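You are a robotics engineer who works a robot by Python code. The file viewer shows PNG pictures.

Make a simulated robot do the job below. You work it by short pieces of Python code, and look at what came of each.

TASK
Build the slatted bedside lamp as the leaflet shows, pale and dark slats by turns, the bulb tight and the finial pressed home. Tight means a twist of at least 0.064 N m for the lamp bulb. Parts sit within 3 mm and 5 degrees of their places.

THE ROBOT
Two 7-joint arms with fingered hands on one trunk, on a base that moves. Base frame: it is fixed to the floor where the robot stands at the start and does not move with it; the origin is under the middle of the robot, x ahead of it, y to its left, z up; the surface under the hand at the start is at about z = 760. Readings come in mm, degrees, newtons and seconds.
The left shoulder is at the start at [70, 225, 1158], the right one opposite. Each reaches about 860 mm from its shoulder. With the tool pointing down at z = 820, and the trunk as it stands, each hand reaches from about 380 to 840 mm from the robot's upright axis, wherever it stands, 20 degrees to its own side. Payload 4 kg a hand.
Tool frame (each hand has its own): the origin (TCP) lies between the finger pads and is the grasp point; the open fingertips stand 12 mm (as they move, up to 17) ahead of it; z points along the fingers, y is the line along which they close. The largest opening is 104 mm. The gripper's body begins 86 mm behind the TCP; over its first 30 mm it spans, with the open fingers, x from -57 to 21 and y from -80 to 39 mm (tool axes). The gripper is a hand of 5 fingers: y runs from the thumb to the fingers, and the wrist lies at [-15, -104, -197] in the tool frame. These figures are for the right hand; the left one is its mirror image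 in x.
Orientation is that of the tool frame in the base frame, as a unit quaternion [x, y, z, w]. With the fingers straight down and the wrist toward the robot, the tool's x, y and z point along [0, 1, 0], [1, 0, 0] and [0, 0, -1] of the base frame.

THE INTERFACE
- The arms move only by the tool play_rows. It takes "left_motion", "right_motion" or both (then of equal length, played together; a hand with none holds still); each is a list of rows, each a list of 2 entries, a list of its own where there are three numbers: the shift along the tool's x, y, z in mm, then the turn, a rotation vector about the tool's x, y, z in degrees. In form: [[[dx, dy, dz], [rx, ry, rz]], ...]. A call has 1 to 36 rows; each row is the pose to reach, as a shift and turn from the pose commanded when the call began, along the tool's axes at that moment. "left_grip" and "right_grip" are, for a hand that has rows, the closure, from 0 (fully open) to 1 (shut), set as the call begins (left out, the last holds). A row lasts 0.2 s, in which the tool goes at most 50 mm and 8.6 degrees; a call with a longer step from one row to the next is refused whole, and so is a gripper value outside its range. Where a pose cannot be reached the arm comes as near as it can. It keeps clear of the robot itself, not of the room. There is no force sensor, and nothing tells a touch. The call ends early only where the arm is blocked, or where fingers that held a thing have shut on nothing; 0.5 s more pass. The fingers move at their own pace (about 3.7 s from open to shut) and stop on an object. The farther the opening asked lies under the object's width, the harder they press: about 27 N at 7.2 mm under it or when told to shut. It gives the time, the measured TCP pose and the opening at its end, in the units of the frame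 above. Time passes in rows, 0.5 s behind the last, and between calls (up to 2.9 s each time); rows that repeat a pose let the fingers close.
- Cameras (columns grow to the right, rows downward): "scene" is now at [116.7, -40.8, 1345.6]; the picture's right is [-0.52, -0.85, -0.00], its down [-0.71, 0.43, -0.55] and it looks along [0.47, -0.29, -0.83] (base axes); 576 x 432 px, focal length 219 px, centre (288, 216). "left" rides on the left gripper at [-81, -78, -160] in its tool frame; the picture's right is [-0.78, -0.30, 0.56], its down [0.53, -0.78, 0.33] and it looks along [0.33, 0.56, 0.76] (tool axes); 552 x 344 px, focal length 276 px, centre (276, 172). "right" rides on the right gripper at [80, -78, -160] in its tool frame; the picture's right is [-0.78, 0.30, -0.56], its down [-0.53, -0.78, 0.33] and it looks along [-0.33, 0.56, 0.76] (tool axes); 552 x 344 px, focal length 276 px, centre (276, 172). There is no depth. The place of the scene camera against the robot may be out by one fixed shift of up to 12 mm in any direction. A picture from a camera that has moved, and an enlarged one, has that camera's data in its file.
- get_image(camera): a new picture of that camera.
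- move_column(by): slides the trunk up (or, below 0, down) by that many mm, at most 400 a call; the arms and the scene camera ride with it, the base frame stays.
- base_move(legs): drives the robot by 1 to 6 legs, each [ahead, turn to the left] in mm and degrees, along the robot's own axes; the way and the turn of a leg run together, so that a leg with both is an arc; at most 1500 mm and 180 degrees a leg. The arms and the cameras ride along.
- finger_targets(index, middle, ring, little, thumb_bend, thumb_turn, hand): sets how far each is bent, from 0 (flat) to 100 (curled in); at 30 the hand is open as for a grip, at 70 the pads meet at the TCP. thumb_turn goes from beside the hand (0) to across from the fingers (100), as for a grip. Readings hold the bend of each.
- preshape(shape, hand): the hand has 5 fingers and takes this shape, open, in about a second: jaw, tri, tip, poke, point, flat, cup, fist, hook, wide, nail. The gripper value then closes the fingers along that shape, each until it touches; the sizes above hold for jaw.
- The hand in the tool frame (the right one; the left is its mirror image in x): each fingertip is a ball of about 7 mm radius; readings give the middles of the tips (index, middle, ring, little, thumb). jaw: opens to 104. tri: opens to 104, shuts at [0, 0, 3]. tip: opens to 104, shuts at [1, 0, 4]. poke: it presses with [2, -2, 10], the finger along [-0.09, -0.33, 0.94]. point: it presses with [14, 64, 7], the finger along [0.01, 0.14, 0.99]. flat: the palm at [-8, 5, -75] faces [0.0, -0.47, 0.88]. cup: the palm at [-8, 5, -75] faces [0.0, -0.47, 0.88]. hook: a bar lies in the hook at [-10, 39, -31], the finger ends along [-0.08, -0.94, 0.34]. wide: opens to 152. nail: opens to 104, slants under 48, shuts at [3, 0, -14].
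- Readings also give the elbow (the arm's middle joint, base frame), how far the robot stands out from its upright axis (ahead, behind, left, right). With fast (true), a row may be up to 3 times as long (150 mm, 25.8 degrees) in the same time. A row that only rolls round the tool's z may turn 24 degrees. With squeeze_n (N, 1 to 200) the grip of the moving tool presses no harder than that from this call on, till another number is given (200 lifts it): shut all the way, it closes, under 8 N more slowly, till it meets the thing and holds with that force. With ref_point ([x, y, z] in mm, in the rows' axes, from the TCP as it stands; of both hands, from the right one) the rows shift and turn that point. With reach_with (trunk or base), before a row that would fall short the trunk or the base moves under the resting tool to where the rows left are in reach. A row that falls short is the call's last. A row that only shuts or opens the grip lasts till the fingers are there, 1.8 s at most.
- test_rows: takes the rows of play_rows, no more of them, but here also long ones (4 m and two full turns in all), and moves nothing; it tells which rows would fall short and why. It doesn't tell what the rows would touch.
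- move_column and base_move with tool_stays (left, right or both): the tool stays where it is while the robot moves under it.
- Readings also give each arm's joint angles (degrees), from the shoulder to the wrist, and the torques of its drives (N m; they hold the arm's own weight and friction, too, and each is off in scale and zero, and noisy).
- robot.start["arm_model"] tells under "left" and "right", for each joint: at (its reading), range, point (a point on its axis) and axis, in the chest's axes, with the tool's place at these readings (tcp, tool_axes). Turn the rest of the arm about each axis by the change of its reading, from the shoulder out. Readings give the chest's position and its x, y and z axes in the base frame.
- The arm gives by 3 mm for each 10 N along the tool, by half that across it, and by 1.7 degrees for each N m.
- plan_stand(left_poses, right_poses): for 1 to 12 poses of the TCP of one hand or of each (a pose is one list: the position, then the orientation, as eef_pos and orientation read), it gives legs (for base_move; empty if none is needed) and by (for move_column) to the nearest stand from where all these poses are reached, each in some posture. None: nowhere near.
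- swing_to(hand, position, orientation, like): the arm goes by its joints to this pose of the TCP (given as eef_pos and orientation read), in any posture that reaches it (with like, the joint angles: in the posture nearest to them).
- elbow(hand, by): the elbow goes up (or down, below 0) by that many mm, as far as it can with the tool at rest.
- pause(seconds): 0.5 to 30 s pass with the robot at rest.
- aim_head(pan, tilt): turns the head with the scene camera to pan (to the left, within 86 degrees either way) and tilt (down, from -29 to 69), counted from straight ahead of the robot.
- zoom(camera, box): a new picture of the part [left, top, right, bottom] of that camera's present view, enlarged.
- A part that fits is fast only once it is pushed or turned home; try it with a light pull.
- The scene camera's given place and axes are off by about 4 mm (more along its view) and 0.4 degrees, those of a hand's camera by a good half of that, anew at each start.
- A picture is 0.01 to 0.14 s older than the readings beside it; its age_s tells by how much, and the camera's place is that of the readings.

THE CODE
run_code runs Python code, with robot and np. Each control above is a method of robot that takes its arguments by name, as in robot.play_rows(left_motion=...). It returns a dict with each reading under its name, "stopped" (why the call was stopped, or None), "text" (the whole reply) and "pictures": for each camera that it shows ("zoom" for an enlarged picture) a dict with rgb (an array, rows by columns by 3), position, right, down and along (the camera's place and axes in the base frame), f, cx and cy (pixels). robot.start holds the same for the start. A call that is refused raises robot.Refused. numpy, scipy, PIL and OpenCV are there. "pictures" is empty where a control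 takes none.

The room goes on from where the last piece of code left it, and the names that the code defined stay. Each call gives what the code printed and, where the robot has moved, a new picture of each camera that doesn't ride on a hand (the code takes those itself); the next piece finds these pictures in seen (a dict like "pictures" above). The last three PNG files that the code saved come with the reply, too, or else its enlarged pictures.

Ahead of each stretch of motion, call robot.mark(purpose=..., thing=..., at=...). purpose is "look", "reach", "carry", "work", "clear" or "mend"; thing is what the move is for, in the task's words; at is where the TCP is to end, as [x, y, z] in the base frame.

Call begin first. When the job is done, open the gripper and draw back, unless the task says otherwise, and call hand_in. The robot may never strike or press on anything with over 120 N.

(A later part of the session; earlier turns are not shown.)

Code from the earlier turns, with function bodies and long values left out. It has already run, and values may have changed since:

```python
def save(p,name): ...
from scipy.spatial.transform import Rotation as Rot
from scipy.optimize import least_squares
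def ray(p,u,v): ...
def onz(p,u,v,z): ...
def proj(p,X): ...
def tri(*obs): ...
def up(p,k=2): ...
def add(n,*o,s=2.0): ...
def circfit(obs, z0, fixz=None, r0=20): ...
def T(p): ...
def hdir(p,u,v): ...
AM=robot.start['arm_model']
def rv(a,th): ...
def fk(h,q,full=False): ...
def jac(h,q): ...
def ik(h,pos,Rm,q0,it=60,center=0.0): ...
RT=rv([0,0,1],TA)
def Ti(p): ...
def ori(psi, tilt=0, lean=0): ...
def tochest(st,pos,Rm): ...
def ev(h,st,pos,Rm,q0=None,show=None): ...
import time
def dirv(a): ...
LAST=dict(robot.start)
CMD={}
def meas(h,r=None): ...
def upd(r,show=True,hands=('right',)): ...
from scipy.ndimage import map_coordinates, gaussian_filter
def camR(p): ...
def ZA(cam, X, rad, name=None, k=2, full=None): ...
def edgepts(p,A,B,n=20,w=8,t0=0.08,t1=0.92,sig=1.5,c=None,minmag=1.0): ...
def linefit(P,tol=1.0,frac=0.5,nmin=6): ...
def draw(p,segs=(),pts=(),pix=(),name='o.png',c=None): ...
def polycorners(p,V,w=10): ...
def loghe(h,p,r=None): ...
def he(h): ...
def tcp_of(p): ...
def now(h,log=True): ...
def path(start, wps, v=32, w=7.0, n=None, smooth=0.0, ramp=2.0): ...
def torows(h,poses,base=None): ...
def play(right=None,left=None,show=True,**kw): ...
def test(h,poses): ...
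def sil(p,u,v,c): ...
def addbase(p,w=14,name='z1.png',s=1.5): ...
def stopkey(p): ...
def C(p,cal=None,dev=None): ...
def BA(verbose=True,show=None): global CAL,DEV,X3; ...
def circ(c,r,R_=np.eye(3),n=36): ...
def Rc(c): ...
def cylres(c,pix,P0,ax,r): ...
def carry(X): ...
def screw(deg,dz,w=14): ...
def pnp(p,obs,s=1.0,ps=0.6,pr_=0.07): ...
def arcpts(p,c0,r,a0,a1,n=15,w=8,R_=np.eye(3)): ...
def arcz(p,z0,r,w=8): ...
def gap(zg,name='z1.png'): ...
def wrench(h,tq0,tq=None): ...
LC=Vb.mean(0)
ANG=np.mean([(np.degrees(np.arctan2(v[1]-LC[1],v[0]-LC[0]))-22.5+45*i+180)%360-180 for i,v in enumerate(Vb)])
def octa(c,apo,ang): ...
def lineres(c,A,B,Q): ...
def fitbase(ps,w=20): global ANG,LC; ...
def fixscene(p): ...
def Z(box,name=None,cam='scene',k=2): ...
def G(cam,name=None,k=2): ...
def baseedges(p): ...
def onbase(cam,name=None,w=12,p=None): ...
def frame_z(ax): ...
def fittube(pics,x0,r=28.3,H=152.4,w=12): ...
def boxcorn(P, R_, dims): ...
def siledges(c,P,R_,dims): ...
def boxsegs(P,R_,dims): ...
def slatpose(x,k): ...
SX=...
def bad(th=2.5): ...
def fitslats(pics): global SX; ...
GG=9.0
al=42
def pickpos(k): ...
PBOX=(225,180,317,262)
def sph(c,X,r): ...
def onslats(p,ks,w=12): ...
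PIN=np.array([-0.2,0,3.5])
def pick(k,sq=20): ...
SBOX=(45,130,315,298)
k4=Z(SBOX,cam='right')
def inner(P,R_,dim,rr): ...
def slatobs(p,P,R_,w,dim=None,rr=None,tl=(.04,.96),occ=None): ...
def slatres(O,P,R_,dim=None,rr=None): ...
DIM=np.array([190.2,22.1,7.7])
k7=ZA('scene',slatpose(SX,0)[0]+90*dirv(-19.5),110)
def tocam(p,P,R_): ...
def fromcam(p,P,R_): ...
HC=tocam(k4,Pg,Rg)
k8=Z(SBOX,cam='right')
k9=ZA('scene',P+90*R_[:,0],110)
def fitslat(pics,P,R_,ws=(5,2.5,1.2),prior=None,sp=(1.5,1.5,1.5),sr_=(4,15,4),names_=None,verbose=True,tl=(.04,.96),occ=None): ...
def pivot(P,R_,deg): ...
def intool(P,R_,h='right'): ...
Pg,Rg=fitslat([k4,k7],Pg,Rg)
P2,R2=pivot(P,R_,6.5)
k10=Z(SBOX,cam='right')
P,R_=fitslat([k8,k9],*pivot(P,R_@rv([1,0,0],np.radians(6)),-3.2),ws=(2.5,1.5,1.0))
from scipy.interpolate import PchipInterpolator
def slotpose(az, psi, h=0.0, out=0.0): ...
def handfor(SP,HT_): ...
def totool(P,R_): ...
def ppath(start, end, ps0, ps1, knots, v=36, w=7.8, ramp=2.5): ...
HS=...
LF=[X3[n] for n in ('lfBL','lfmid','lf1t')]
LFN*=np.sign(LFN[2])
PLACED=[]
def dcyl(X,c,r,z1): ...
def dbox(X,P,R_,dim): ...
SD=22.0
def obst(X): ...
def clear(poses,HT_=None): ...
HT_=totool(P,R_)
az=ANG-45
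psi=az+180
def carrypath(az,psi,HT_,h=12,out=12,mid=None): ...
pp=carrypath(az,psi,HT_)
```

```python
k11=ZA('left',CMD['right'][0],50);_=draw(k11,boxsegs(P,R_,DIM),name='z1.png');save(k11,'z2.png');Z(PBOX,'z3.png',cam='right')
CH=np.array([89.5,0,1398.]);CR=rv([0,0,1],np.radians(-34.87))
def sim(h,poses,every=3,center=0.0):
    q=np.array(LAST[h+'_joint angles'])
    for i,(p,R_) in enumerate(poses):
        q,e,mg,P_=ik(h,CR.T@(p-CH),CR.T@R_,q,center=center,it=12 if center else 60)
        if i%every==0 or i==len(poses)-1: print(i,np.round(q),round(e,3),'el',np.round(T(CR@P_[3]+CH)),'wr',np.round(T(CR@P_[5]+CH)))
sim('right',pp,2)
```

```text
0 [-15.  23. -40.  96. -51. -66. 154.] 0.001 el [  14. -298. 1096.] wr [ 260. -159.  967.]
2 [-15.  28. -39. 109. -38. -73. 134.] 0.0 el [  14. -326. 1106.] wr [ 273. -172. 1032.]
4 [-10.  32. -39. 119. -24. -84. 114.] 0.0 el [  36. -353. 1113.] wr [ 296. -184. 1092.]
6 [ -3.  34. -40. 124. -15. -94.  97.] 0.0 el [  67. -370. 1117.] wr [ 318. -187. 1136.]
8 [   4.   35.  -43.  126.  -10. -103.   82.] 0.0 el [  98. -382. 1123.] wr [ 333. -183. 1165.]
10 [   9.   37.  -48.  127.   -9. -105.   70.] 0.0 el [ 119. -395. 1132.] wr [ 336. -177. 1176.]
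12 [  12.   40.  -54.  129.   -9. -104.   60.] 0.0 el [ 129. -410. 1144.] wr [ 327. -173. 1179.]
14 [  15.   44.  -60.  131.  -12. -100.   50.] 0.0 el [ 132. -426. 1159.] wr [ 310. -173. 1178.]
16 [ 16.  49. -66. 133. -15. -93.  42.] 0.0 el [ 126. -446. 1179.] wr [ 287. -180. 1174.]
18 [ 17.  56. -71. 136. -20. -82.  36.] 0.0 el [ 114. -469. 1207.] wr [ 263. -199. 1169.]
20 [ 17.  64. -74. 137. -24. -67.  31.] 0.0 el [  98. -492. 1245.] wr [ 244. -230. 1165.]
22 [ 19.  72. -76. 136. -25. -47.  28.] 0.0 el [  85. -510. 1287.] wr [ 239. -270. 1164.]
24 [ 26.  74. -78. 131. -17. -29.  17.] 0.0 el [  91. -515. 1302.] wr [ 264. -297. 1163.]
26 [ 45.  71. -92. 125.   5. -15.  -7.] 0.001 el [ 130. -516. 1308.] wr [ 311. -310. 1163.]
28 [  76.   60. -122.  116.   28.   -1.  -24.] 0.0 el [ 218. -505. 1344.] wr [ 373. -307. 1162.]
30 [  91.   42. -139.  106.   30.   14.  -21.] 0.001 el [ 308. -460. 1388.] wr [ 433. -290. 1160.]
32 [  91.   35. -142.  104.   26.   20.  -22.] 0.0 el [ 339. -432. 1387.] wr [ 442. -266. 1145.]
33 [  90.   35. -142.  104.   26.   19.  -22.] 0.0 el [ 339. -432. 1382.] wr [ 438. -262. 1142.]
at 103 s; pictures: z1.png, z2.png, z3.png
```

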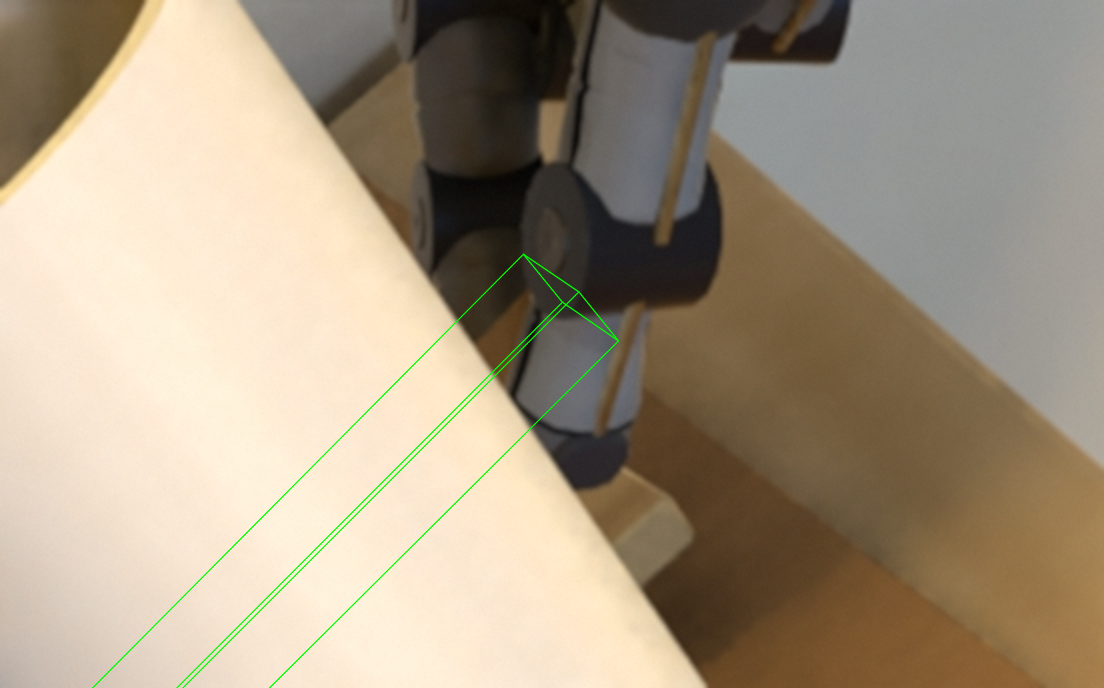

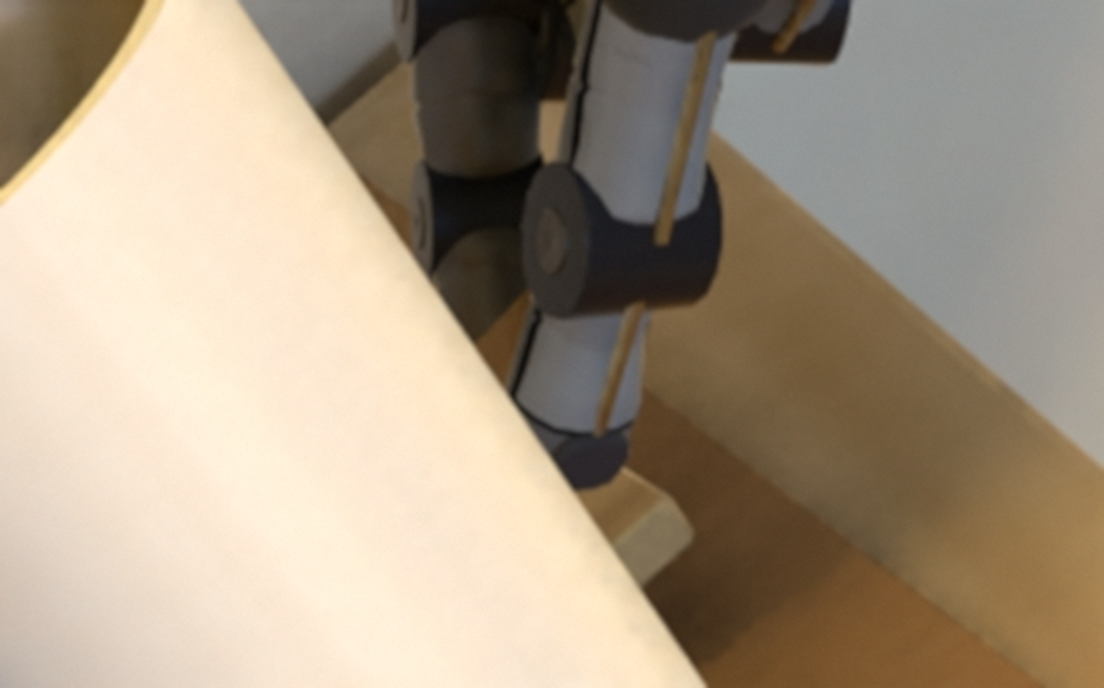

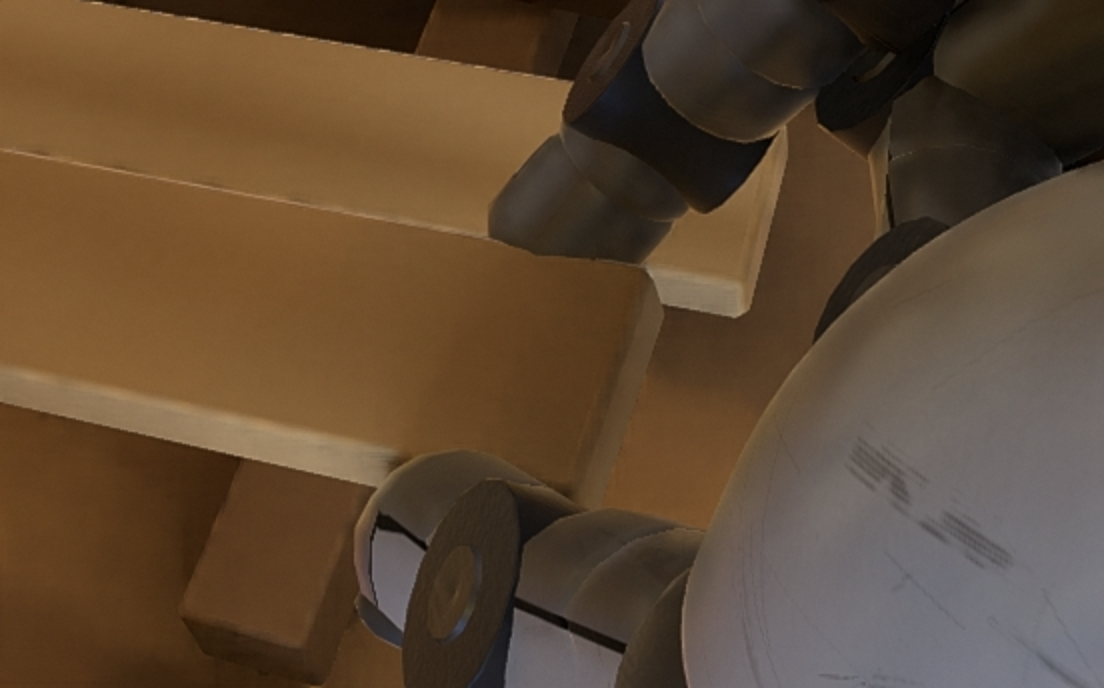

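```python
def sim(h,poses,every=3,q=None,Wj=None):
    q=np.array(LAST[h+'_joint angles'] if q is None else q,float);rg=np.array(AM[h]['range']);ey=[];Q=[];er=0
    for i,(p,R_) in enumerate(poses):
        q,e,mg,P_=ik(h,CR.T@(p-CH),CR.T@R_,q);ey.append(T(CR@P_[3]+CH));Q.append(q);er=max(er,e)
        if every and (i%every==0 or i==len(poses)-1): print(i,np.round(q),round(e,3),'el',np.round(ey[-1]),'wr',np.round(T(CR@P_[5]+CH)))
    Q=np.array(Q);ey=np.array(ey)
    return dict(ey=round(ey[:,1].min()),er=round(er,3),mg=round(np.minimum(Q-rg[:,0],rg[:,1]-Q).min()),j6=round(np.abs(Q[:,5]).min()),dq=round(np.abs(np.diff(Q,axis=0)).max()),q=np.round(q))
c_=np.array([395,-231,870.])
print(sim('right',[(c_,ori(a)) for a in range(-90,151,10)],0,[5.5,-5.5,-50.9,84.6,-35.9,-101.6,101.8]),'real 61 2.7 -108 58 105 -81 -132')
print(sim('right',[(c_,ori(a)) for a in range(150,29,-10)],0,[45.5,3.4,-77.6,57.5,75.4,-98.4,-131.6]),'real 11 24 -49 99 36 -52 -21')
print(sim('right',[(c_,ori(a)) for a in range(30,-91,-10)],0,[10.8,23.7,-49.3,99,36,-52.5,-20.6]),'real 5 -5 -51 85 -36 -102 102')
print(sim('right',[(c_,ori(a)) for a in range(150,-91,-10)],0,[61,2.7,-108.5,57.6,104.8,-81.5,-131.8]),'real 9 -3 -56 84 -29 -104 106')
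print(sim('right',[(c_,ori(a)) for a in range(120,29,-10)],0,[59.8,11.8,-106,65.1,110.2,-66.5,-110.9]),'real 43 33 -93 98 33 -33 17')
```

```text
{'ey': -400, 'er': np.float64(0.001), 'mg': 13, 'j6': 26, 'dq': 22, 'q': array([  62.,    2., -110.,   57.,  107.,  -80., -132.])} real 61 2.7 -108 58 105 -81 -132
{'ey': -344, 'er': np.float64(0.0), 'mg': 17, 'j6': 52, 'dq': 12, 'q': array([ 11.,  24., -50.,  99.,  36., -52., -20.])} real 11 24 -49 99 36 -52 -21
{'ey': -329, 'er': np.float64(0.001), 'mg': 0, 'j6': 53, 'dq': 11, 'q': array([ -9., -23., -28.,  85., -61., -84.,  86.])} real 5 -5 -51 85 -36 -102 102
{'ey': -400, 'er': np.float64(0.0), 'mg': 11, 'j6': 22, 'dq': 27, 'q': array([   9.,   -3.,  -55.,   85.,  -30., -104.,  105.])} real 9 -3 -56 84 -29 -104 106
{'ey': -401, 'er': np.float64(0.0), 'mg': 31, 'j6': 19, 'dq': 31, 'q': array([ 46.,  33., -97.,  99.,  32., -32.,  21.])} real 43 33 -93 98 33 -33 17
at 103 s; pictures: none, as the robot has not moved
```

```python
def carrypath(az,psi,HT_,h=12,out=12,mid=(470,-200,990),um=.55,fm=.45,tm=1.0,start=None,f1=.1,rad=35):
    start=start or CMD['right']
    end=handfor(slotpose(az,psi,h,out),HT_);p0=start[0];ps0=(SX[3]-90,al);t1=np.degrees(np.arctan2(HT_[1][2,0],HT_[1][0,0]))-90
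    m_=Ti(mid);pre=end[0]+dirv(az)*rad+[0,0,6]
    f=lambda u:ps0[0]+(psi-ps0[0])*u;g=lambda u:al+(t1-al)*u
    return ppath(start,end,ps0,(psi,t1),[(.1,np.r_[p0[:2],max(p0[2]+15,815)],f(.003),al-1),(.33,np.r_[(p0[:2]*.45+m_[:2]*.55),950],f(f1),g(.5*tm)),(um,m_,f(fm),g(tm)),(.87,pre,f(.95),t1)])
res_=[]
for mid in [(470,-200,990),(520,-200,990),(550,-220,990),(540,-170,990),(500,-240,990)]:
    for fm in (.35,.55):
        for tm in (.75,1.0):
            pp=carrypath(az,psi,HT_,mid=mid,fm=fm,tm=tm);print(mid,fm,tm,len(pp),sim('right',pp,0))
```

```text
(470, -200, 990) 0.35 0.75 34 {'ey': -487, 'er': np.float64(0.001), 'mg': 1, 'j6': 3, 'dq': 15, 'q': array([  92.,   33., -145.,  104.,   35.,   20.,  -29.])}
(470, -200, 990) 0.35 1.0 36 {'ey': -488, 'er': np.float64(0.008), 'mg': 0, 'j6': 3, 'dq': 19, 'q': array([  93.,   32., -146.,  104.,   38.,   21.,  -32.])}
(470, -200, 990) 0.55 0.75 34 {'ey': -490, 'er': np.float64(0.001), 'mg': 0, 'j6': 7, 'dq': 25, 'q': array([  93.,   32., -147.,  104.,   39.,   21.,  -33.])}
(470, -200, 990) 0.55 1.0 35 {'ey': -492, 'er': np.float64(0.001), 'mg': 2, 'j6': 2, 'dq': 13, 'q': array([  87.,   38., -138.,  104.,   14.,   18.,  -12.])}
(520, -200, 990) 0.35 0.75 34 {'ey': -486, 'er': np.float64(0.001), 'mg': 0, 'j6': 4, 'dq': 15, 'q': array([  92.,   32., -146.,  104.,   38.,   21.,  -31.])}
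(520, -200, 990) 0.35 1.0 36 {'ey': -487, 'er': np.float64(0.012), 'mg': 0, 'j6': 3, 'dq': 15, 'q': array([  91.,   34., -144.,  104.,   31.,   19.,  -26.])}
(520, -200, 990) 0.55 0.75 34 {'ey': -488, 'er': np.float64(0.001), 'mg': 0, 'j6': 8, 'dq': 30, 'q': array([  93.,   32., -147.,  104.,   39.,   21.,  -33.])}
(520, -200, 990) 0.55 1.0 35 {'ey': -489, 'er': np.float64(0.001), 'mg': 4, 'j6': 3, 'dq': 14, 'q': array([  88.,   37., -139.,  104.,   17.,   18.,  -14.])}
(550, -220, 990) 0.35 0.75 34 {'ey': -486, 'er': np.float64(0.001), 'mg': 0, 'j6': 4, 'dq': 16, 'q': array([  93.,   32., -147.,  104.,   39.,   21.,  -32.])}
(550, -220, 990) 0.35 1.0 36 {'ey': -487, 'er': np.float64(0.001), 'mg': 1, 'j6': 3, 'dq': 14, 'q': array([  88.,   37., -138.,  104.,   16.,   18.,  -13.])}
(550, -220, 990) 0.55 0.75 34 {'ey': -487, 'er': np.float64(0.001), 'mg': 17, 'j6': 7, 'dq': 38, 'q': array([  40.,   48.,  -73.,  104.,  103.,  -41., -123.])}
(550, -220, 990) 0.55 1.0 35 {'ey': -489, 'er': np.float64(0.001), 'mg': 6, 'j6': 4, 'dq': 14, 'q': array([  89.,   36., -140.,  104.,   20.,   18.,  -17.])}
(540, -170, 990) 0.35 0.75 34 {'ey': -482, 'er': np.float64(0.001), 'mg': 1, 'j6': 3, 'dq': 15, 'q': array([  92.,   32., -146.,  104.,   37.,   21.,  -31.])}
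(540, -170, 990) 0.35 1.0 36 {'ey': -483, 'er': np.float64(0.01), 'mg': 0, 'j6': 3, 'dq': 14, 'q': array([  90.,   35., -142.,  104.,   28.,   19.,  -23.])}
(540, -170, 990) 0.55 0.75 34 {'ey': -482, 'er': np.float64(0.001), 'mg': 0, 'j6': 8, 'dq': 28, 'q': array([  93.,   32., -147.,  104.,   39.,   21.,  -33.])}
(540, -170, 990) 0.55 1.0 35 {'ey': -482, 'er': np.float64(0.001), 'mg': 4, 'j6': 2, 'dq': 14, 'q': array([  88.,   37., -139.,  104.,   18.,   18.,  -15.])}
(500, -240, 990) 0.35 0.75 34 {'ey': -490, 'er': np.float64(0.001), 'mg': 0, 'j6': 4, 'dq': 16, 'q': array([  93.,   32., -147.,  104.,   39.,   21.,  -32.])}
(500, -240, 990) 0.35 1.0 36 {'ey': -490, 'er': np.float64(0.012), 'mg': 0, 'j6': 4, 'dq': 14, 'q': array([  91.,   34., -143.,  104.,   29.,   19.,  -24.])}
(500, -240, 990) 0.55 0.75 34 {'ey': -493, 'er': np.float64(0.001), 'mg': 0, 'j6': 7, 'dq': 23, 'q': array([  93.,   32., -147.,  104.,   40.,   21.,  -33.])}
(500, -240, 990) 0.55 1.0 35 {'ey': -496, 'er': np.float64(0.001), 'mg': 5, 'j6': 4, 'dq': 13, 'q': array([  88.,   37., -139.,  104.,   18.,   18.,  -15.])}
at 103 s; pictures: none, as the robot has not moved
```

```python
def swivel(h,q,ytarget):
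    q=np.array(q,float);p,R_=fk(h,q)
    for i in range(200):
        J,_,_,P_=jac(h,q);n=np.linalg.svd(J)[2][-1];y=T(CR@P_[3]+CH)[1]
        if abs(y-ytarget)<2: break
        y2=T(CR@fk(h,q+n*.5,True)[2][3]+CH)[1]
        q=ik(h,p,R_,q+n*np.sign((y2-y)*(ytarget-y))*.7)[0]
    return q,np.round(T(CR@P_[3]+CH))
for yt in (-230,-190):
    q0,e=swivel('right',LAST['right_joint angles'],yt);print(np.round(q0),e)
    for a_,ps_ in ((ANG-45,ANG+135),(ANG-135,ANG+45),(ANG-90,ANG+90),(ANG,ANG+180),(ANG,ANG),(ANG-45,ANG-45)):
        for mid,fm,tm in (((520,-200,990),.45,1.0),((520,-200,990),.6,.6)):
            pp=carrypath(a_,ps_,HT_,mid=mid,fm=fm,tm=tm);print(round(a_),round(ps_),fm,tm,len(pp),sim('right',pp,0,q0))
```

```text
[-23.  11. -25.  94. -60. -53. 147.] [ -13. -230. 1091.]
-80 100 0.45 1.0 35 {'ey': -488, 'er': np.float64(0.001), 'mg': 0, 'j6': 3, 'dq': 18, 'q': array([  93.,   32., -147.,  104.,   39.,   21.,  -32.])}
-80 100 0.6 0.6 33 {'ey': -469, 'er': np.float64(0.001), 'mg': 26, 'j6': 33, 'dq': 15, 'q': array([  36.,   47.,  -68.,  104.,  100.,  -44., -122.])}
-170 10 0.45 1.0 26 {'ey': -333, 'er': np.float64(0.001), 'mg': 0, 'j6': 54, 'dq': 15, 'q': array([  7.,  25., -74., 125., -38., -85.,  13.])}
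-170 10 0.6 0.6 24 {'ey': -340, 'er': np.float64(0.001), 'mg': 16, 'j6': 54, 'dq': 14, 'q': array([ 11.,  26., -78., 125., -37., -87.,  16.])}
-125 55 0.45 1.0 30 {'ey': -472, 'er': np.float64(0.001), 'mg': 2, 'j6': 36, 'dq': 15, 'q': array([ 28.,  52., -81., 127.,  -4., -37.,  -7.])}
-125 55 0.6 0.6 28 {'ey': -457, 'er': np.float64(0.001), 'mg': 14, 'j6': 37, 'dq': 15, 'q': array([ 17.,  50., -68., 127.,   4., -37., -20.])}
-35 145 0.45 1.0 41 {'ey': -478, 'er': np.float64(0.001), 'mg': 0, 'j6': 5, 'dq': 19, 'q': array([  90.,   10., -147.,   71.,    3.,   63.,  -14.])}
-35 145 0.6 0.6 39 {'ey': -453, 'er': np.float64(0.001), 'mg': 15, 'j6': 52, 'dq': 15, 'q': array([  47.,   22.,  -63.,   71.,  105.,  -92., -157.])}
-35 -35 0.45 1.0 21 {'ey': -231, 'er': np.float64(0.001), 'mg': 0, 'j6': 54, 'dq': 15, 'q': array([  11.,  -13.,  -50.,   87.,  -56., -100.,   23.])}
-35 -35 0.6 0.6 20 {'ey': -247, 'er': np.float64(0.001), 'mg': 3, 'j6': 54, 'dq': 13, 'q': array([  24.,   -5.,  -65.,   87.,  -36., -112.,   35.])}
-80 -80 0.45 1.0 18 {'ey': -230, 'er': np.float64(0.156), 'mg': 0, 'j6': 54, 'dq': 14, 'q': array([  17.,  -23.,  -27.,   69.,  -67., -115.,   45.])}
-80 -80 0.6 0.6 17 {'ey': -230, 'er': np.float64(0.156), 'mg': 0, 'j6': 54, 'dq': 13, 'q': array([  17.,  -23.,  -27.,   69.,  -67., -115.,   45.])}
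[-25.   4. -17.  94. -63. -47. 142.] [ -20. -191. 1092.]
-80 100 0.45 1.0 35 {'ey': -488, 'er': np.float64(0.001), 'mg': 0, 'j6': 5, 'dq': 27, 'q': array([  93.,   32., -147.,  104.,   39.,   21.,  -32.])}
-80 100 0.6 0.6 33 {'ey': -459, 'er': np.float64(0.001), 'mg': 26, 'j6': 38, 'dq': 16, 'q': array([  31.,   45.,  -61.,  104.,   96.,  -48., -122.])}
-170 10 0.45 1.0 26 {'ey': -326, 'er': np.float64(0.001), 'mg': 2, 'j6': 47, 'dq': 15, 'q': array([  4.,  24., -71., 125., -39., -83.,  11.])}
-170 10 0.6 0.6 24 {'ey': -325, 'er': np.float64(0.001), 'mg': 16, 'j6': 47, 'dq': 14, 'q': array([  4.,  24., -71., 125., -39., -83.,  11.])}
-125 55 0.45 1.0 30 {'ey': -463, 'er': np.float64(0.001), 'mg': 6, 'j6': 36, 'dq': 16, 'q': array([ 21.,  51., -72., 127.,   1., -36., -15.])}
-125 55 0.6 0.6 28 {'ey': -447, 'er': np.float64(0.001), 'mg': 14, 'j6': 37, 'dq': 15, 'q': array([ 12.,  48., -62., 127.,   7., -37., -26.])}
-35 145 0.45 1.0 41 {'ey': -476, 'er': np.float64(0.001), 'mg': 0, 'j6': 7, 'dq': 30, 'q': array([  90.,   10., -147.,   71.,    3.,   63.,  -14.])}
-35 145 0.6 0.6 39 {'ey': -440, 'er': np.float64(0.001), 'mg': 16, 'j6': 47, 'dq': 16, 'q': array([  45.,   21.,  -60.,   71.,  101.,  -94., -156.])}
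-35 -35 0.45 1.0 21 {'ey': -191, 'er': np.float64(0.001), 'mg': 0, 'j6': 48, 'dq': 15, 'q': array([  11.,  -13.,  -50.,   87.,  -56., -100.,   23.])}
-35 -35 0.6 0.6 20 {'ey': -211, 'er': np.float64(0.001), 'mg': 8, 'j6': 47, 'dq': 14, 'q': array([  18.,   -8.,  -59.,   87.,  -45., -107.,   29.])}
-80 -80 0.45 1.0 18 {'ey': -191, 'er': np.float64(0.156), 'mg': 0, 'j6': 47, 'dq': 15, 'q': array([  17.,  -23.,  -27.,   69.,  -67., -115.,   45.])}
-80 -80 0.6 0.6 17 {'ey': -191, 'er': np.float64(0.156), 'mg': 0, 'j6': 47, 'dq': 13, 'q': array([  17.,  -23.,  -27.,   69.,  -67., -115.,   45.])}
at 103 s; pictures: none, as the robot has not moved
```

```python
def clearv(poses,HT_=None):
    P_=np.array([p for p,_ in poses]);RR_=np.array([r for _,r in poses]);out={}
    G_={'hand':(HS[:,:3],HS[:,3])}
    if HT_ is not None:
        q=np.array([[s,w,t] for s in np.linspace(0,DIM[0],12) for w in (-11,11) for t in (-3.9,3.9)]);G_['slat']=(HT_[0]+q@HT_[1].T,0)
    for g,(L,r) in G_.items():
        X=P_[:,None]+np.einsum('nij,kj->nki',RR_,L)
        for n,d in obst(X.reshape(-1,3)).items(): out[g+'-'+n]=(d.reshape(len(P_),-1)-r).min(1)
    return out
def mkpath(x,A,B,psA,psB):
    # A: low end (at the tray), B: high end (at the lamp)
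    f=lambda u:psA[0]+(psB[0]-psA[0])*u;g=lambda u:psA[1]+(psB[1]-psA[1])*u
    return [(.08,np.r_[A[0][:2],max(A[0][2]+12,812)],f(.002),g(.005)),(.35,Ti(x[0:3]),f(x[3]),g(x[4])),(.62,Ti(x[5:8]),f(x[8]),g(x[9])),(.87,B[0]+x[10:13],f(x[13]),g(x[14]))]
def optpath(A,B,psA,psB,HT_,q0,x0,iters=250,back=False,seed=0,eymin=-440):
    rs=np.random.RandomState(seed);sg=np.array([25,25,20,.07,.08]*2+[8,8,6,.03,.03])
    def build(x):
        kn=mkpath(x,A,B,psA,psB)
        return ppath(B,A,psB,psA,[(1-k[0],)+k[1:] for k in kn[::-1]],v=40,w=8.1) if back else ppath(A,B,psA,psB,kn)
    def cost(x):
        pp=build(x);s=sim('right',pp,0,q0);cv=clearv(pp,HT_);P_=np.array([p for p,_ in pp])
        dA=np.linalg.norm(P_-A[0],axis=1);dB=np.linalg.norm(P_-B[0],axis=1)+np.array([np.degrees(Rot.from_matrix(r@B[1].T).magnitude()) for _,r in pp])
        c=len(pp)*.5+np.linalg.norm(np.diff(P_,axis=0),axis=1).sum()*.03+max(0,eymin-s['ey'])*.4+max(0,10-s['mg'])*1.5+max(0,28-s['j6'])*.7+s['er']*500+max(0,s['dq']-16)
        for n,d in cv.items():
            need=np.minimum(25,np.minimum(max(d[-1 if back else 0]-1,0)+dA*.2,max(d[0 if back else -1]-1,0)+dB*.15));c+=np.maximum(0,need-d).sum()*1.0
        c+=100*(max(0,x[3]-x[8])+max(0,x[8]-x[13])+max(0,x[13]-1)+max(0,x[4]-x[9])+max(0,x[9]-x[14])+max(0,x[14]-1)+max(0,-x[3])+max(0,-x[4]))
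        return c,pp,s,cv
    x=np.array(x0,float);b=cost(x)
    for i in range(iters):
        y=x+sg*rs.randn(15)*(rs.rand(15)<.35)*(1.2 if i<iters/2 else .6);c=cost(y)
        if c[0]<b[0]: x,b=y,c
    print(round(b[0],1),len(b[1]),b[2],np.round(x,2),{n:(round(float(d.min())),int(d.argmin())) for n,d in b[3].items() if d.min()<40})
    return x,b[1]
def ends(az,psi,HT_,h=12,out=12):
    return handfor(slotpose(az,psi,h,out),HT_),(psi,np.degrees(np.arctan2(HT_[1][2,0],HT_[1][0,0]))-90)
HT_=(HT_[0]-HT_[1]@[0,1.8,4.0],HT_[1])
B,psB=ends(az,psi,HT_);psA=(SX[3]-90,al)
X0=[450,-270,920,.3,.25,480,-260,1000,.68,.6,5,-40,5,.95,.97]
t0=time.time()
xa,pa=optpath(CMD['right'],B,psA,psB,HT_,LAST['right_joint angles'],X0,200);print(time.time()-t0)
xb,pb=optpath(CMD['right'],B,psA,psB,HT_,swivel('right',LAST['right_joint angles'],-215)[0],xa,200)
test('right',pa)
```

```text
34.6 35 {'ey': -446, 'er': np.float64(0.0), 'mg': 15, 'j6': 51, 'dq': 14, 'q': array([  28.,   44.,  -56.,  104.,   95.,  -51., -122.])} [ 537.1  -259.18 1052.31    0.28    0.53  572.58 -209.27  999.8     0.75    0.57    5.35  -28.04   16.49    1.      0.96] {'hand-tube': (34, 34), 'hand-fin': (39, 0), 'slat-tube': (18, 34), 'slat-base': (12, 34), 'slat-fin': (36, 0)}
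13.010720252990723
28.9 33 {'ey': -436, 'er': np.float64(0.0), 'mg': 21, 'j6': 52, 'dq': 14, 'q': array([  21.,   41.,  -47.,  104.,   90.,  -57., -121.])} [ 540.8  -226.87 1039.35    0.24    0.42  547.13 -213.7  1052.68    0.62    0.57    7.36  -32.58   12.64    0.97    0.94] {'hand-tube': (34, 32), 'hand-fin': (40, 0), 'slat-tube': (18, 32), 'slat-base': (12, 32), 'slat-fin': (36, 0)}
35 rows: right hand would fall short: row 28, 29, 30, 31, 32, 33, 34, 35 (row 28: the arm would meet the robot's body; short by 4.0 mm and 122.0 degrees; another posture of the arm reaches the last pose; with reach_with the robot looks for a place from which the rows are in reach)
right fingertips at the last pose, as now bent (base frame): [[398.0, -273.0, 985.0], [366.0, -297.0, 1038.0], [373.0, -297.0, 1054.0], [379.0, -297.0, 1065.0], [402.0, -303.0, 987.0]]
at 103 s; pictures: scene
```

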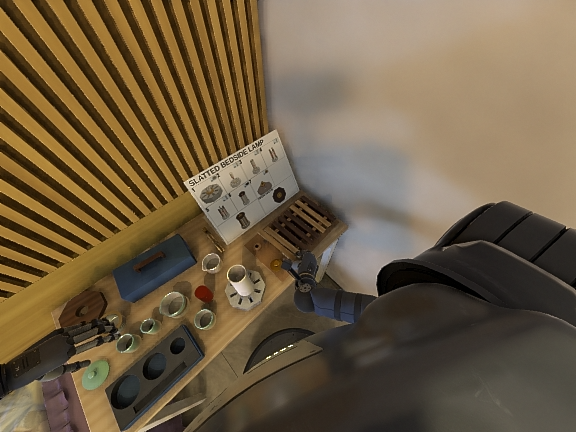

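```python
def torows(h,poses,base=None):
    p0,R0=base or CMD[h];out=[];prev=np.zeros(3)
    for p,R_ in poses:
        r=np.degrees(Rot.from_matrix(R0.T@R_).as_rotvec());n=np.linalg.norm(r)
        if n>1e-6:
            r2=r*(1-360/n)
            if np.linalg.norm(r2-prev)<np.linalg.norm(r-prev): r=r2
        prev=r;out.append([np.round(R0.T@(p-p0),3).tolist(),np.round(r,3).tolist()])
    return out
test('right',pa)
print(np.round([T(p) for p,_ in pa[::3]]))
```

```text
35 rows: every row is in reach
[[ 409. -253.  829.]
 [ 441. -257.  908.]
 [ 484. -261.  984.]
 [ 523. -262. 1041.]
 [ 546. -254. 1050.]
 [ 559. -244. 1037.]
 [ 568. -233. 1021.]
 [ 573. -220. 1006.]
 [ 571. -206. 1000.]
 [ 551. -185. 1001.]
 [ 521. -158. 1003.]
 [ 482. -113.  993.]]
at 103 s; pictures: scene
```

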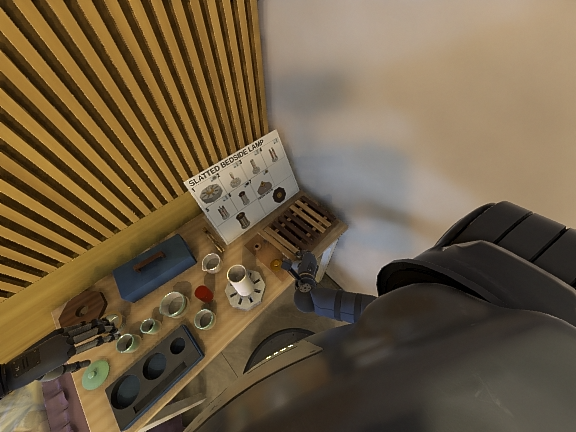

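```python
robot.mark(purpose='carry',thing='pale slat',at=handfor(slotpose(az,psi,-14),HT_)[0].round(1).tolist())
play(right=pa);XP={'a':xa};LASTP=pa
print(LAST['right_fingertips'])
def fromtool(HT_): p0,R0=CMD['right'];return p0+R0@HT_[0],R0@HT_[1]
def ZP(cam,pts,pad=14,name=None):
    p=G(cam,k=1);c=C(p);H,W=p['rgb'].shape[:2]
    P_=np.concatenate([proj(c,np.array(pts)+pad*s*e) for e in (c['right'],c['down']) for s in (1,-1)])
    return Z([max(0,P_[:,0].min()),max(0,P_[:,1].min()),min(W,P_[:,0].max()+1),min(H,P_[:,1].max()+1)],name,cam)
P,R_=fromtool(HT_)
b5=ZA('scene',LC,85);fitbase([b5],w=12)
ob=onbase('right');ol=onbase('left')
pics=[ZP(c,list(boxcorn(P,R_,DIM).values()),20) for c in ('right','scene','left')]
for p,n in zip(pics,('z1.png','z2.png','z3.png')): draw(p,boxsegs(P,R_,DIM)+baseedges(p),name=n)
```

```text
t=110.9 right at [ 398.48 -287.14  987.98] err [-0.79  0.75 -0.3 ] [ 0.1   0.2  -0.08] w=15.8
   q=[27.2, 44.2, -55.7, 104.7, 94.3, -51.5, -121.2] tq=[9.43, 4.7, 5.42, 4.82, 0.77, 0.47, 0.0] elbowT=[ 181. -439. 1183.] chestz=1398.3
[[0.5, 14.1, 3.9], [-8.8, -3.4, -58.5], [-24.6, -4.3, -66.6], [-37.1, -5.5, -69.9], [0.4, -16.2, 1.4]]
base [ 391.8  -231.87  792.63] -35.47 rms 0.47 [6]
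right edges 6 dev [ 0.27  0.51 -1.43 -0.    0.01 -0.05] rms px 0.24 cam [ 247.22 -397.82 1049.93]
left edges 7 dev [ 1.15  0.37 -0.35 -0.02 -0.11  0.14] rms px 0.4 cam [ 573.77  215.08 1087.53]
at 111 s; pictures: scene, z1.png, z2.png, z3.png
```

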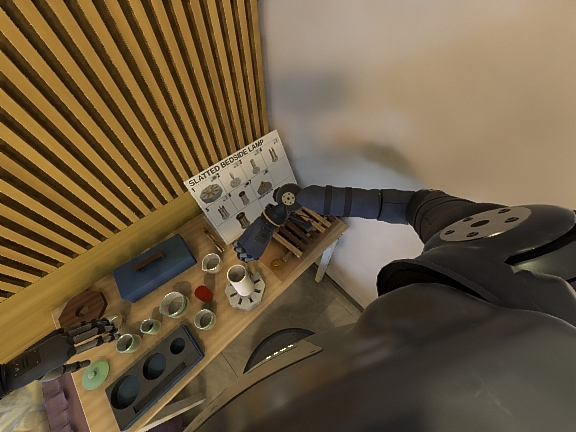

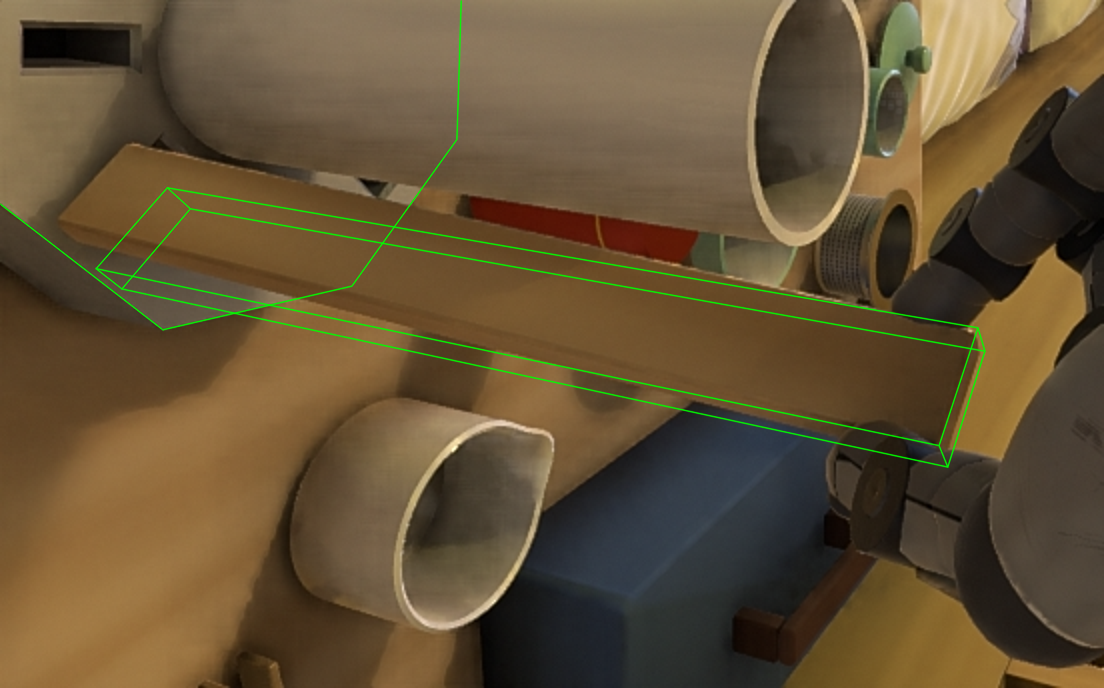

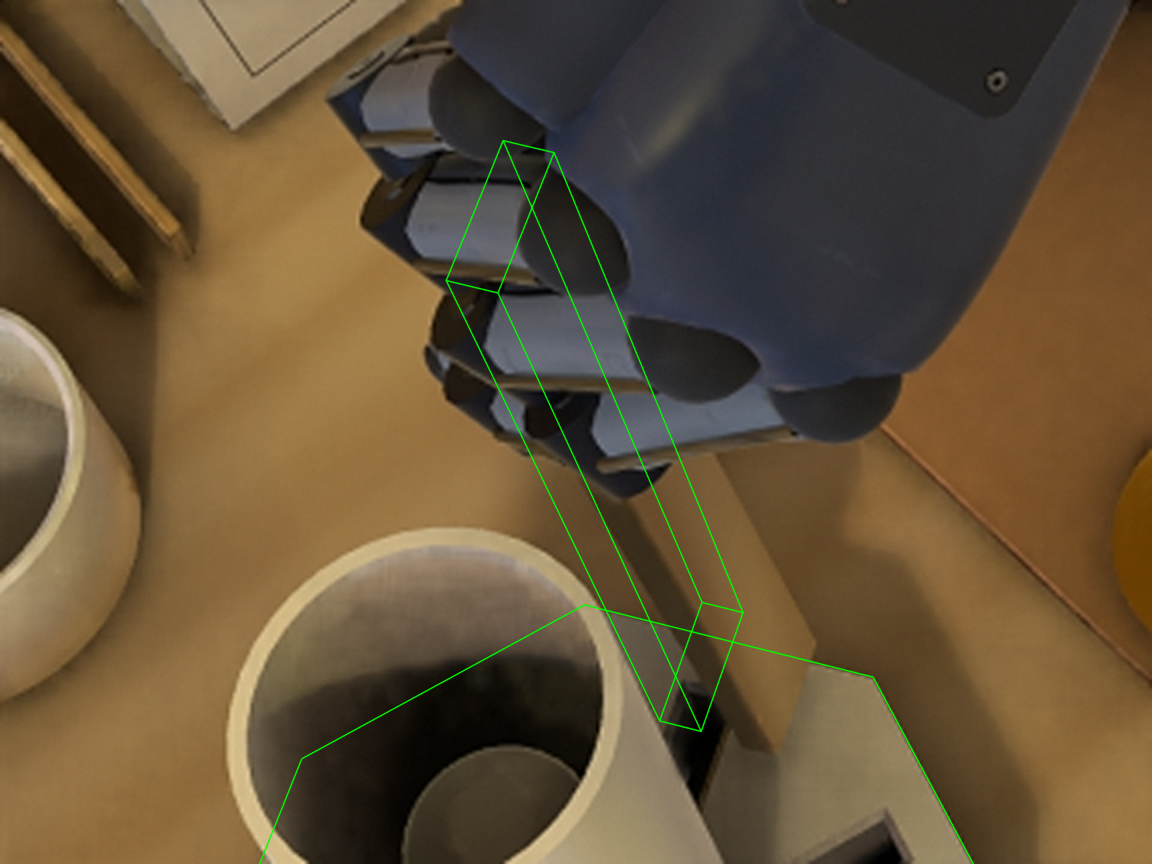

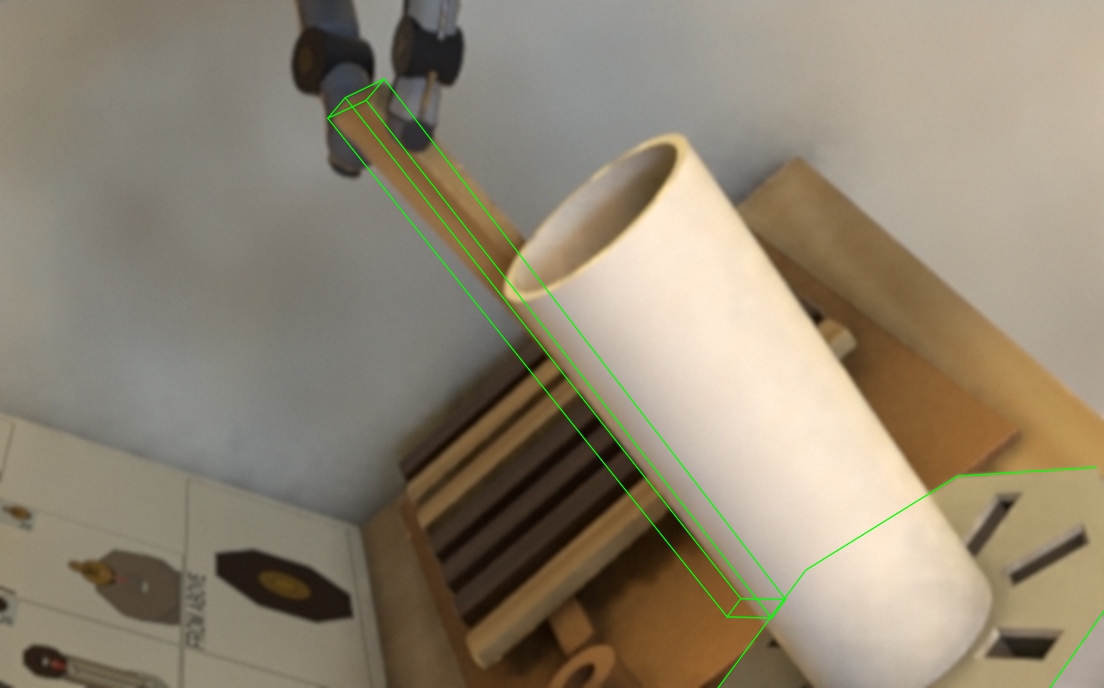

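```python
def coarse(pics,P,R_,ra=8,rb=5,st=.3):
    g=np.array([GG,0,0]);piv=P+R_@g;A=np.arange(-ra,ra+.01,st);B_=np.arange(-rb,rb+.01,st)
    AB=np.array([(0,a,b) for a in A for b in B_]);Rs=R_@Rot.from_rotvec(np.radians(AB)).as_matrix();score=np.zeros(len(AB))
    for p in pics:
        c=C(p);sig=max(1.5,0.8*c['f']/((piv+R_[:,0]*120-c['position'])@c['along']))
        im=np.log(p['rgb'].astype(float)+20)
        gx=np.stack([gaussian_filter(im[...,i],sig,order=(0,1)) for i in range(3)],-1)*sig;gy=np.stack([gaussian_filter(im[...,i],sig,order=(1,0)) for i in range(3)],-1)*sig
        dm=DIM-.8;K=boxcorn(np.array([.4,0,0]),np.eye(3),dm);H,W=im.shape[:2]
        for a,b,ax in siledges(c,P,R_,dm):
            if ax==2 or (ax==1 and a[0]==0): continue
            t=np.linspace(.3,.97,24) if ax==0 else np.linspace(.1,.9,12)
            L=K[a]+t[:,None]*(K[b]-K[a])-g;U=proj(c,piv+np.einsum('nij,kj->nki',Rs,L))
            d=U[:,-1]-U[:,0];d/=np.linalg.norm(d,axis=1)[:,None]
            ok=(U[...,0]>0)&(U[...,0]<W-1)&(U[...,1]>0)&(U[...,1]<H-1);x=np.clip(U[...,0].astype(int),0,W-1);y=np.clip(U[...,1].astype(int),0,H-1)
            m_=np.linalg.norm(-gx[y,x]*d[:,1,None,None]+gy[y,x]*d[:,0,None,None],axis=-1)-np.linalg.norm(gx[y,x]*d[:,0,None,None]+gy[y,x]*d[:,1,None,None],axis=-1)*2
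            score+=(np.clip(m_,0,.08)*ok).sum(1)
    i=int(score.argmax());print('coarse',AB[i],round(score[i],2));return piv-Rs[i]@g,Rs[i]
def report(P,R_,az,psi):
    S_=slotpose(az,psi,0);tip=P+R_[:,0]*DIM[0]-(S_[0]+S_[1][:,0]*DIM[0])
    print('tip (radial,tang,up)',np.array([tip@dirv(az),tip@dirv(az+90),tip[2]]),'rot (twist,pivot,side)',np.degrees(Rot.from_matrix(S_[1].T@R_).as_rotvec()));print(*intool(P,R_))
P,R_=coarse(pics,*fromtool(HT_))
tipc=[P+R_[:,0]*DIM[0]]
pics2=pics+[ZP(c,tipc,35) for c in ('right','scene')]
P,R_=fitslat(pics2,P,R_,ws=(2.5,1.5,1.0),sp=(2,2,2),sr_=(5,2,2),names_=['z1.png',None,'z3.png',None,'z2.png']);report(P,R_,az,psi)
```

```text
coarse [ 0.  -4.7 -0.2] 9.0
slat: change [ 0.26  0.21  0.93 -1.66  0.26 -0.31] tip [ 386.19 -289.26  804.99] sd [0.06 0.09 0.07] rot sd [0.43 0.05 0.07]
    [('r', 0, 26, 0.02), ('r', 0, 28, -0.01), ('r', 1, 9, 0.04), ('r', 1, 9, -0.03), ('s', 0, 20, -0.05), ('s', 0, 16, -0.07), ('s', 1, 9, 0.11), ('l', 0, 15, -0.33), ('l', 0, 21, 0.28), ('l', 1, 7, -0.04), ('l', 1, 6, 0.08), ('r', 0, 9, -0.04), ('r', 0, 11, -0.01), ('r', 1, 9, -0.03), ('s', 0, 19, -0.07), ('s', 0, 13, -0.11), ('s', 1, 9, 0.15)]
tip (radial,tang,up) [ 10.52 -15.02  12.37] rot (twist,pivot,side) [-1.64 -4.43 -0.58]
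end in tool [-5.49 -0.9  -3.54] alpha 42.33 side 0.39 width axis [0.003, -1.0, 0.006] pinch in slat [ 8.66 -0.84 -1.64]
at 111 s; pictures: z1.png, z3.png, z2.png
```

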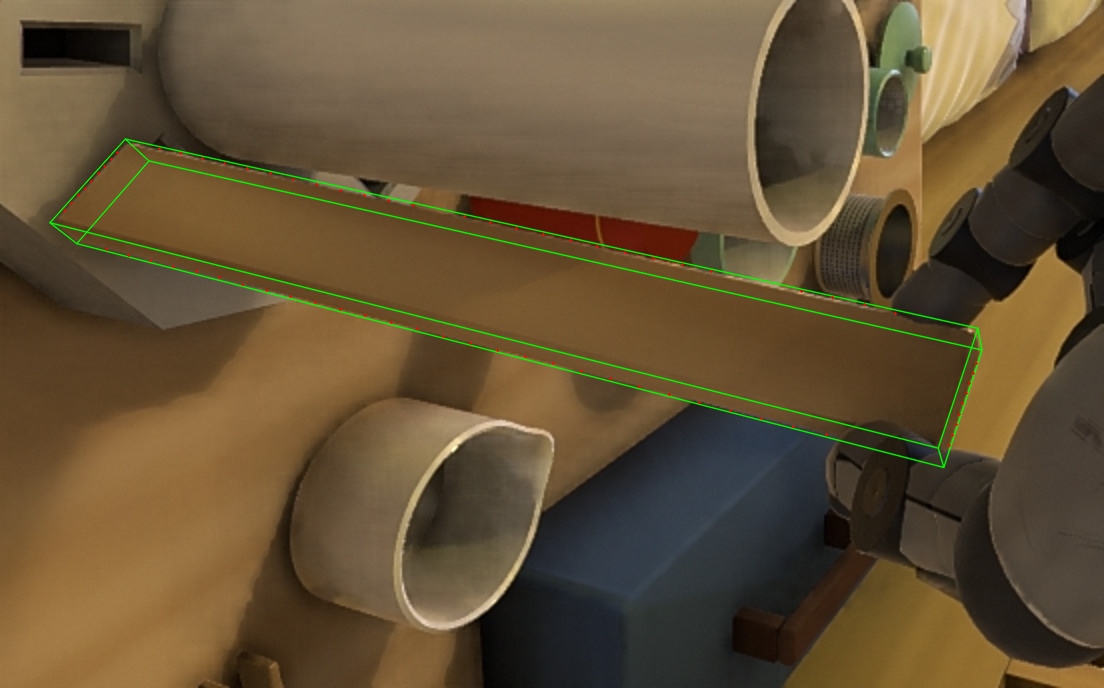

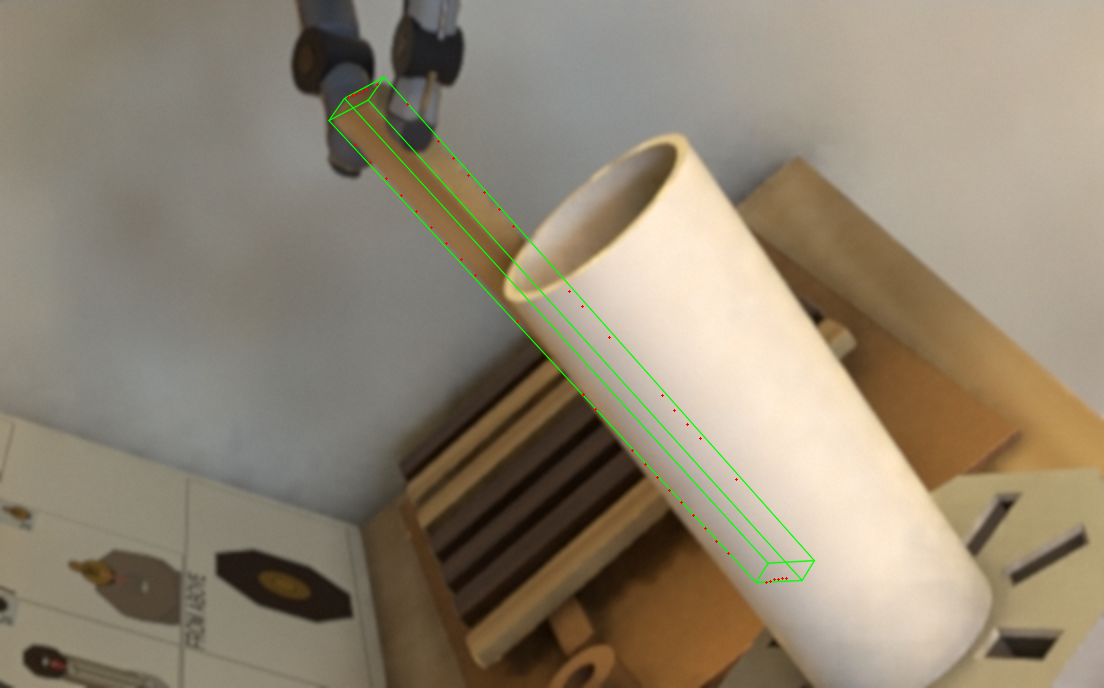

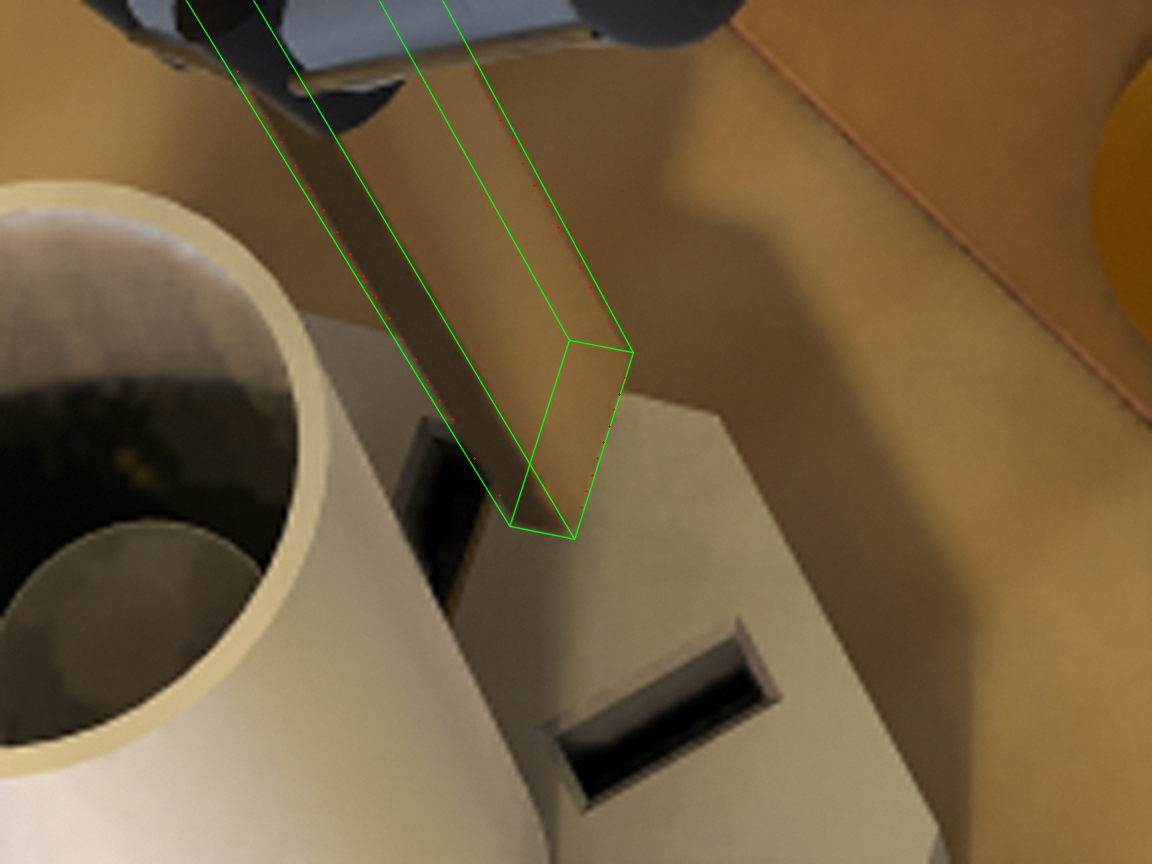

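```python
def occ(c,e,A,B):
    o,d=ray(c,*e);t=np.linalg.lstsq(np.stack([d,A-B],1),A-o,rcond=None)[0][0]
    X=o+d*(t-np.arange(4,220,2.0))[:,None]
    if (dcyl(X,LC,28.4,LC[2]+152.4)<1.8).any(): return True
    return any((dbox(X,*SPOSE.get(round(a),slotpose(a,a,-SD)),DIM)<1.8).any() for a in PLACED)
SPOSE={}
def look(az,psi,HT_,cams=('right','scene','left'),names_=('z1.png','z2.png','z3.png'),ra=5,rb=5,tl=(.04,.96),base=True):
    P,R_=fromtool(HT_)
    if base: onbase('right')
    pics=[ZP(c,list(boxcorn(P,R_,DIM).values()),16) for c in cams]
    P,R_=coarse(pics,P,R_,ra,rb)
    tp=[ZP(c,[P+R_[:,0]*(DIM[0]-8)],38) for c in cams]
    P,R_=fitslat(pics+tp,P,R_,ws=(2.0,1.3,0.9),sp=(1.5,1.5,1.5),sr_=(4,2,2),names_=[None]*len(cams)+list(names_),occ=occ,tl=tl);report(P,R_,az,psi)
    global PICS;PICS=pics+tp
    return P,R_
HT_=totool(*pivot(P,R_,-0.3))
play(right=path(CMD['right'],[handfor(slotpose(az,psi,4),HT_)],v=8,w=2))
P,R_=look(az,psi,HT_,ra=2,rb=2,names_=('z1.png','z2.png',None))
```

```text
t=113.0 right at [ 398.71 -275.85  979.86] err [ 0.67 -0.11 -0.52] [ 0.02 -0.07  0.32] w=15.3
   q=[22.7, 44.1, -55.0, 105.8, 93.4, -45.6, -125.9] tq=[9.32, 3.88, 4.65, 4.76, 0.71, 0.37, 0.11] elbowT=[ 166. -433. 1177.] chestz=1398.3
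right edges 6 dev [ 0.39 -0.65 -0.59  0.03  0.06  0.05] rms px 0.19 cam [ 240.03 -381.92 1027.56]
coarse [ 0.   0.4 -2. ] 7.56
slat: change [ 0.67 -0.68 -0.65  2.14 -0.04  0.05] tip [ 399.9  -269.34  796.1 ] sd [0.09 0.12 0.1 ] rot sd [0.78 0.08 0.1 ]
    [('r', 0, 20, -0.09), ('r', 0, 27, -0.08), ('r', 1, 9, -0.08), ('r', 1, 9, 0.21), ('s', 0, 11, -0.07), ('l', 0, 8, 0.05), ('l', 1, 9, 0.29), ('r', 0, 7, -0.17), ('r', 0, 14, -0.04), ('r', 1, 9, 0.17), ('s', 0, 9, -0.06)]
tip (radial,tang,up) [-6.86  1.79  3.47] rot (twist,pivot,side) [ 2.14  0.32 -1.95]
end in tool [-5.45 -0.5  -2.63] alpha 42.38 side 2.34 width axis [0.054, -0.999, 0.002] pinch in slat [ 8.02 -0.21 -0.98]
at 113 s; pictures: scene, z1.png, z2.png
```

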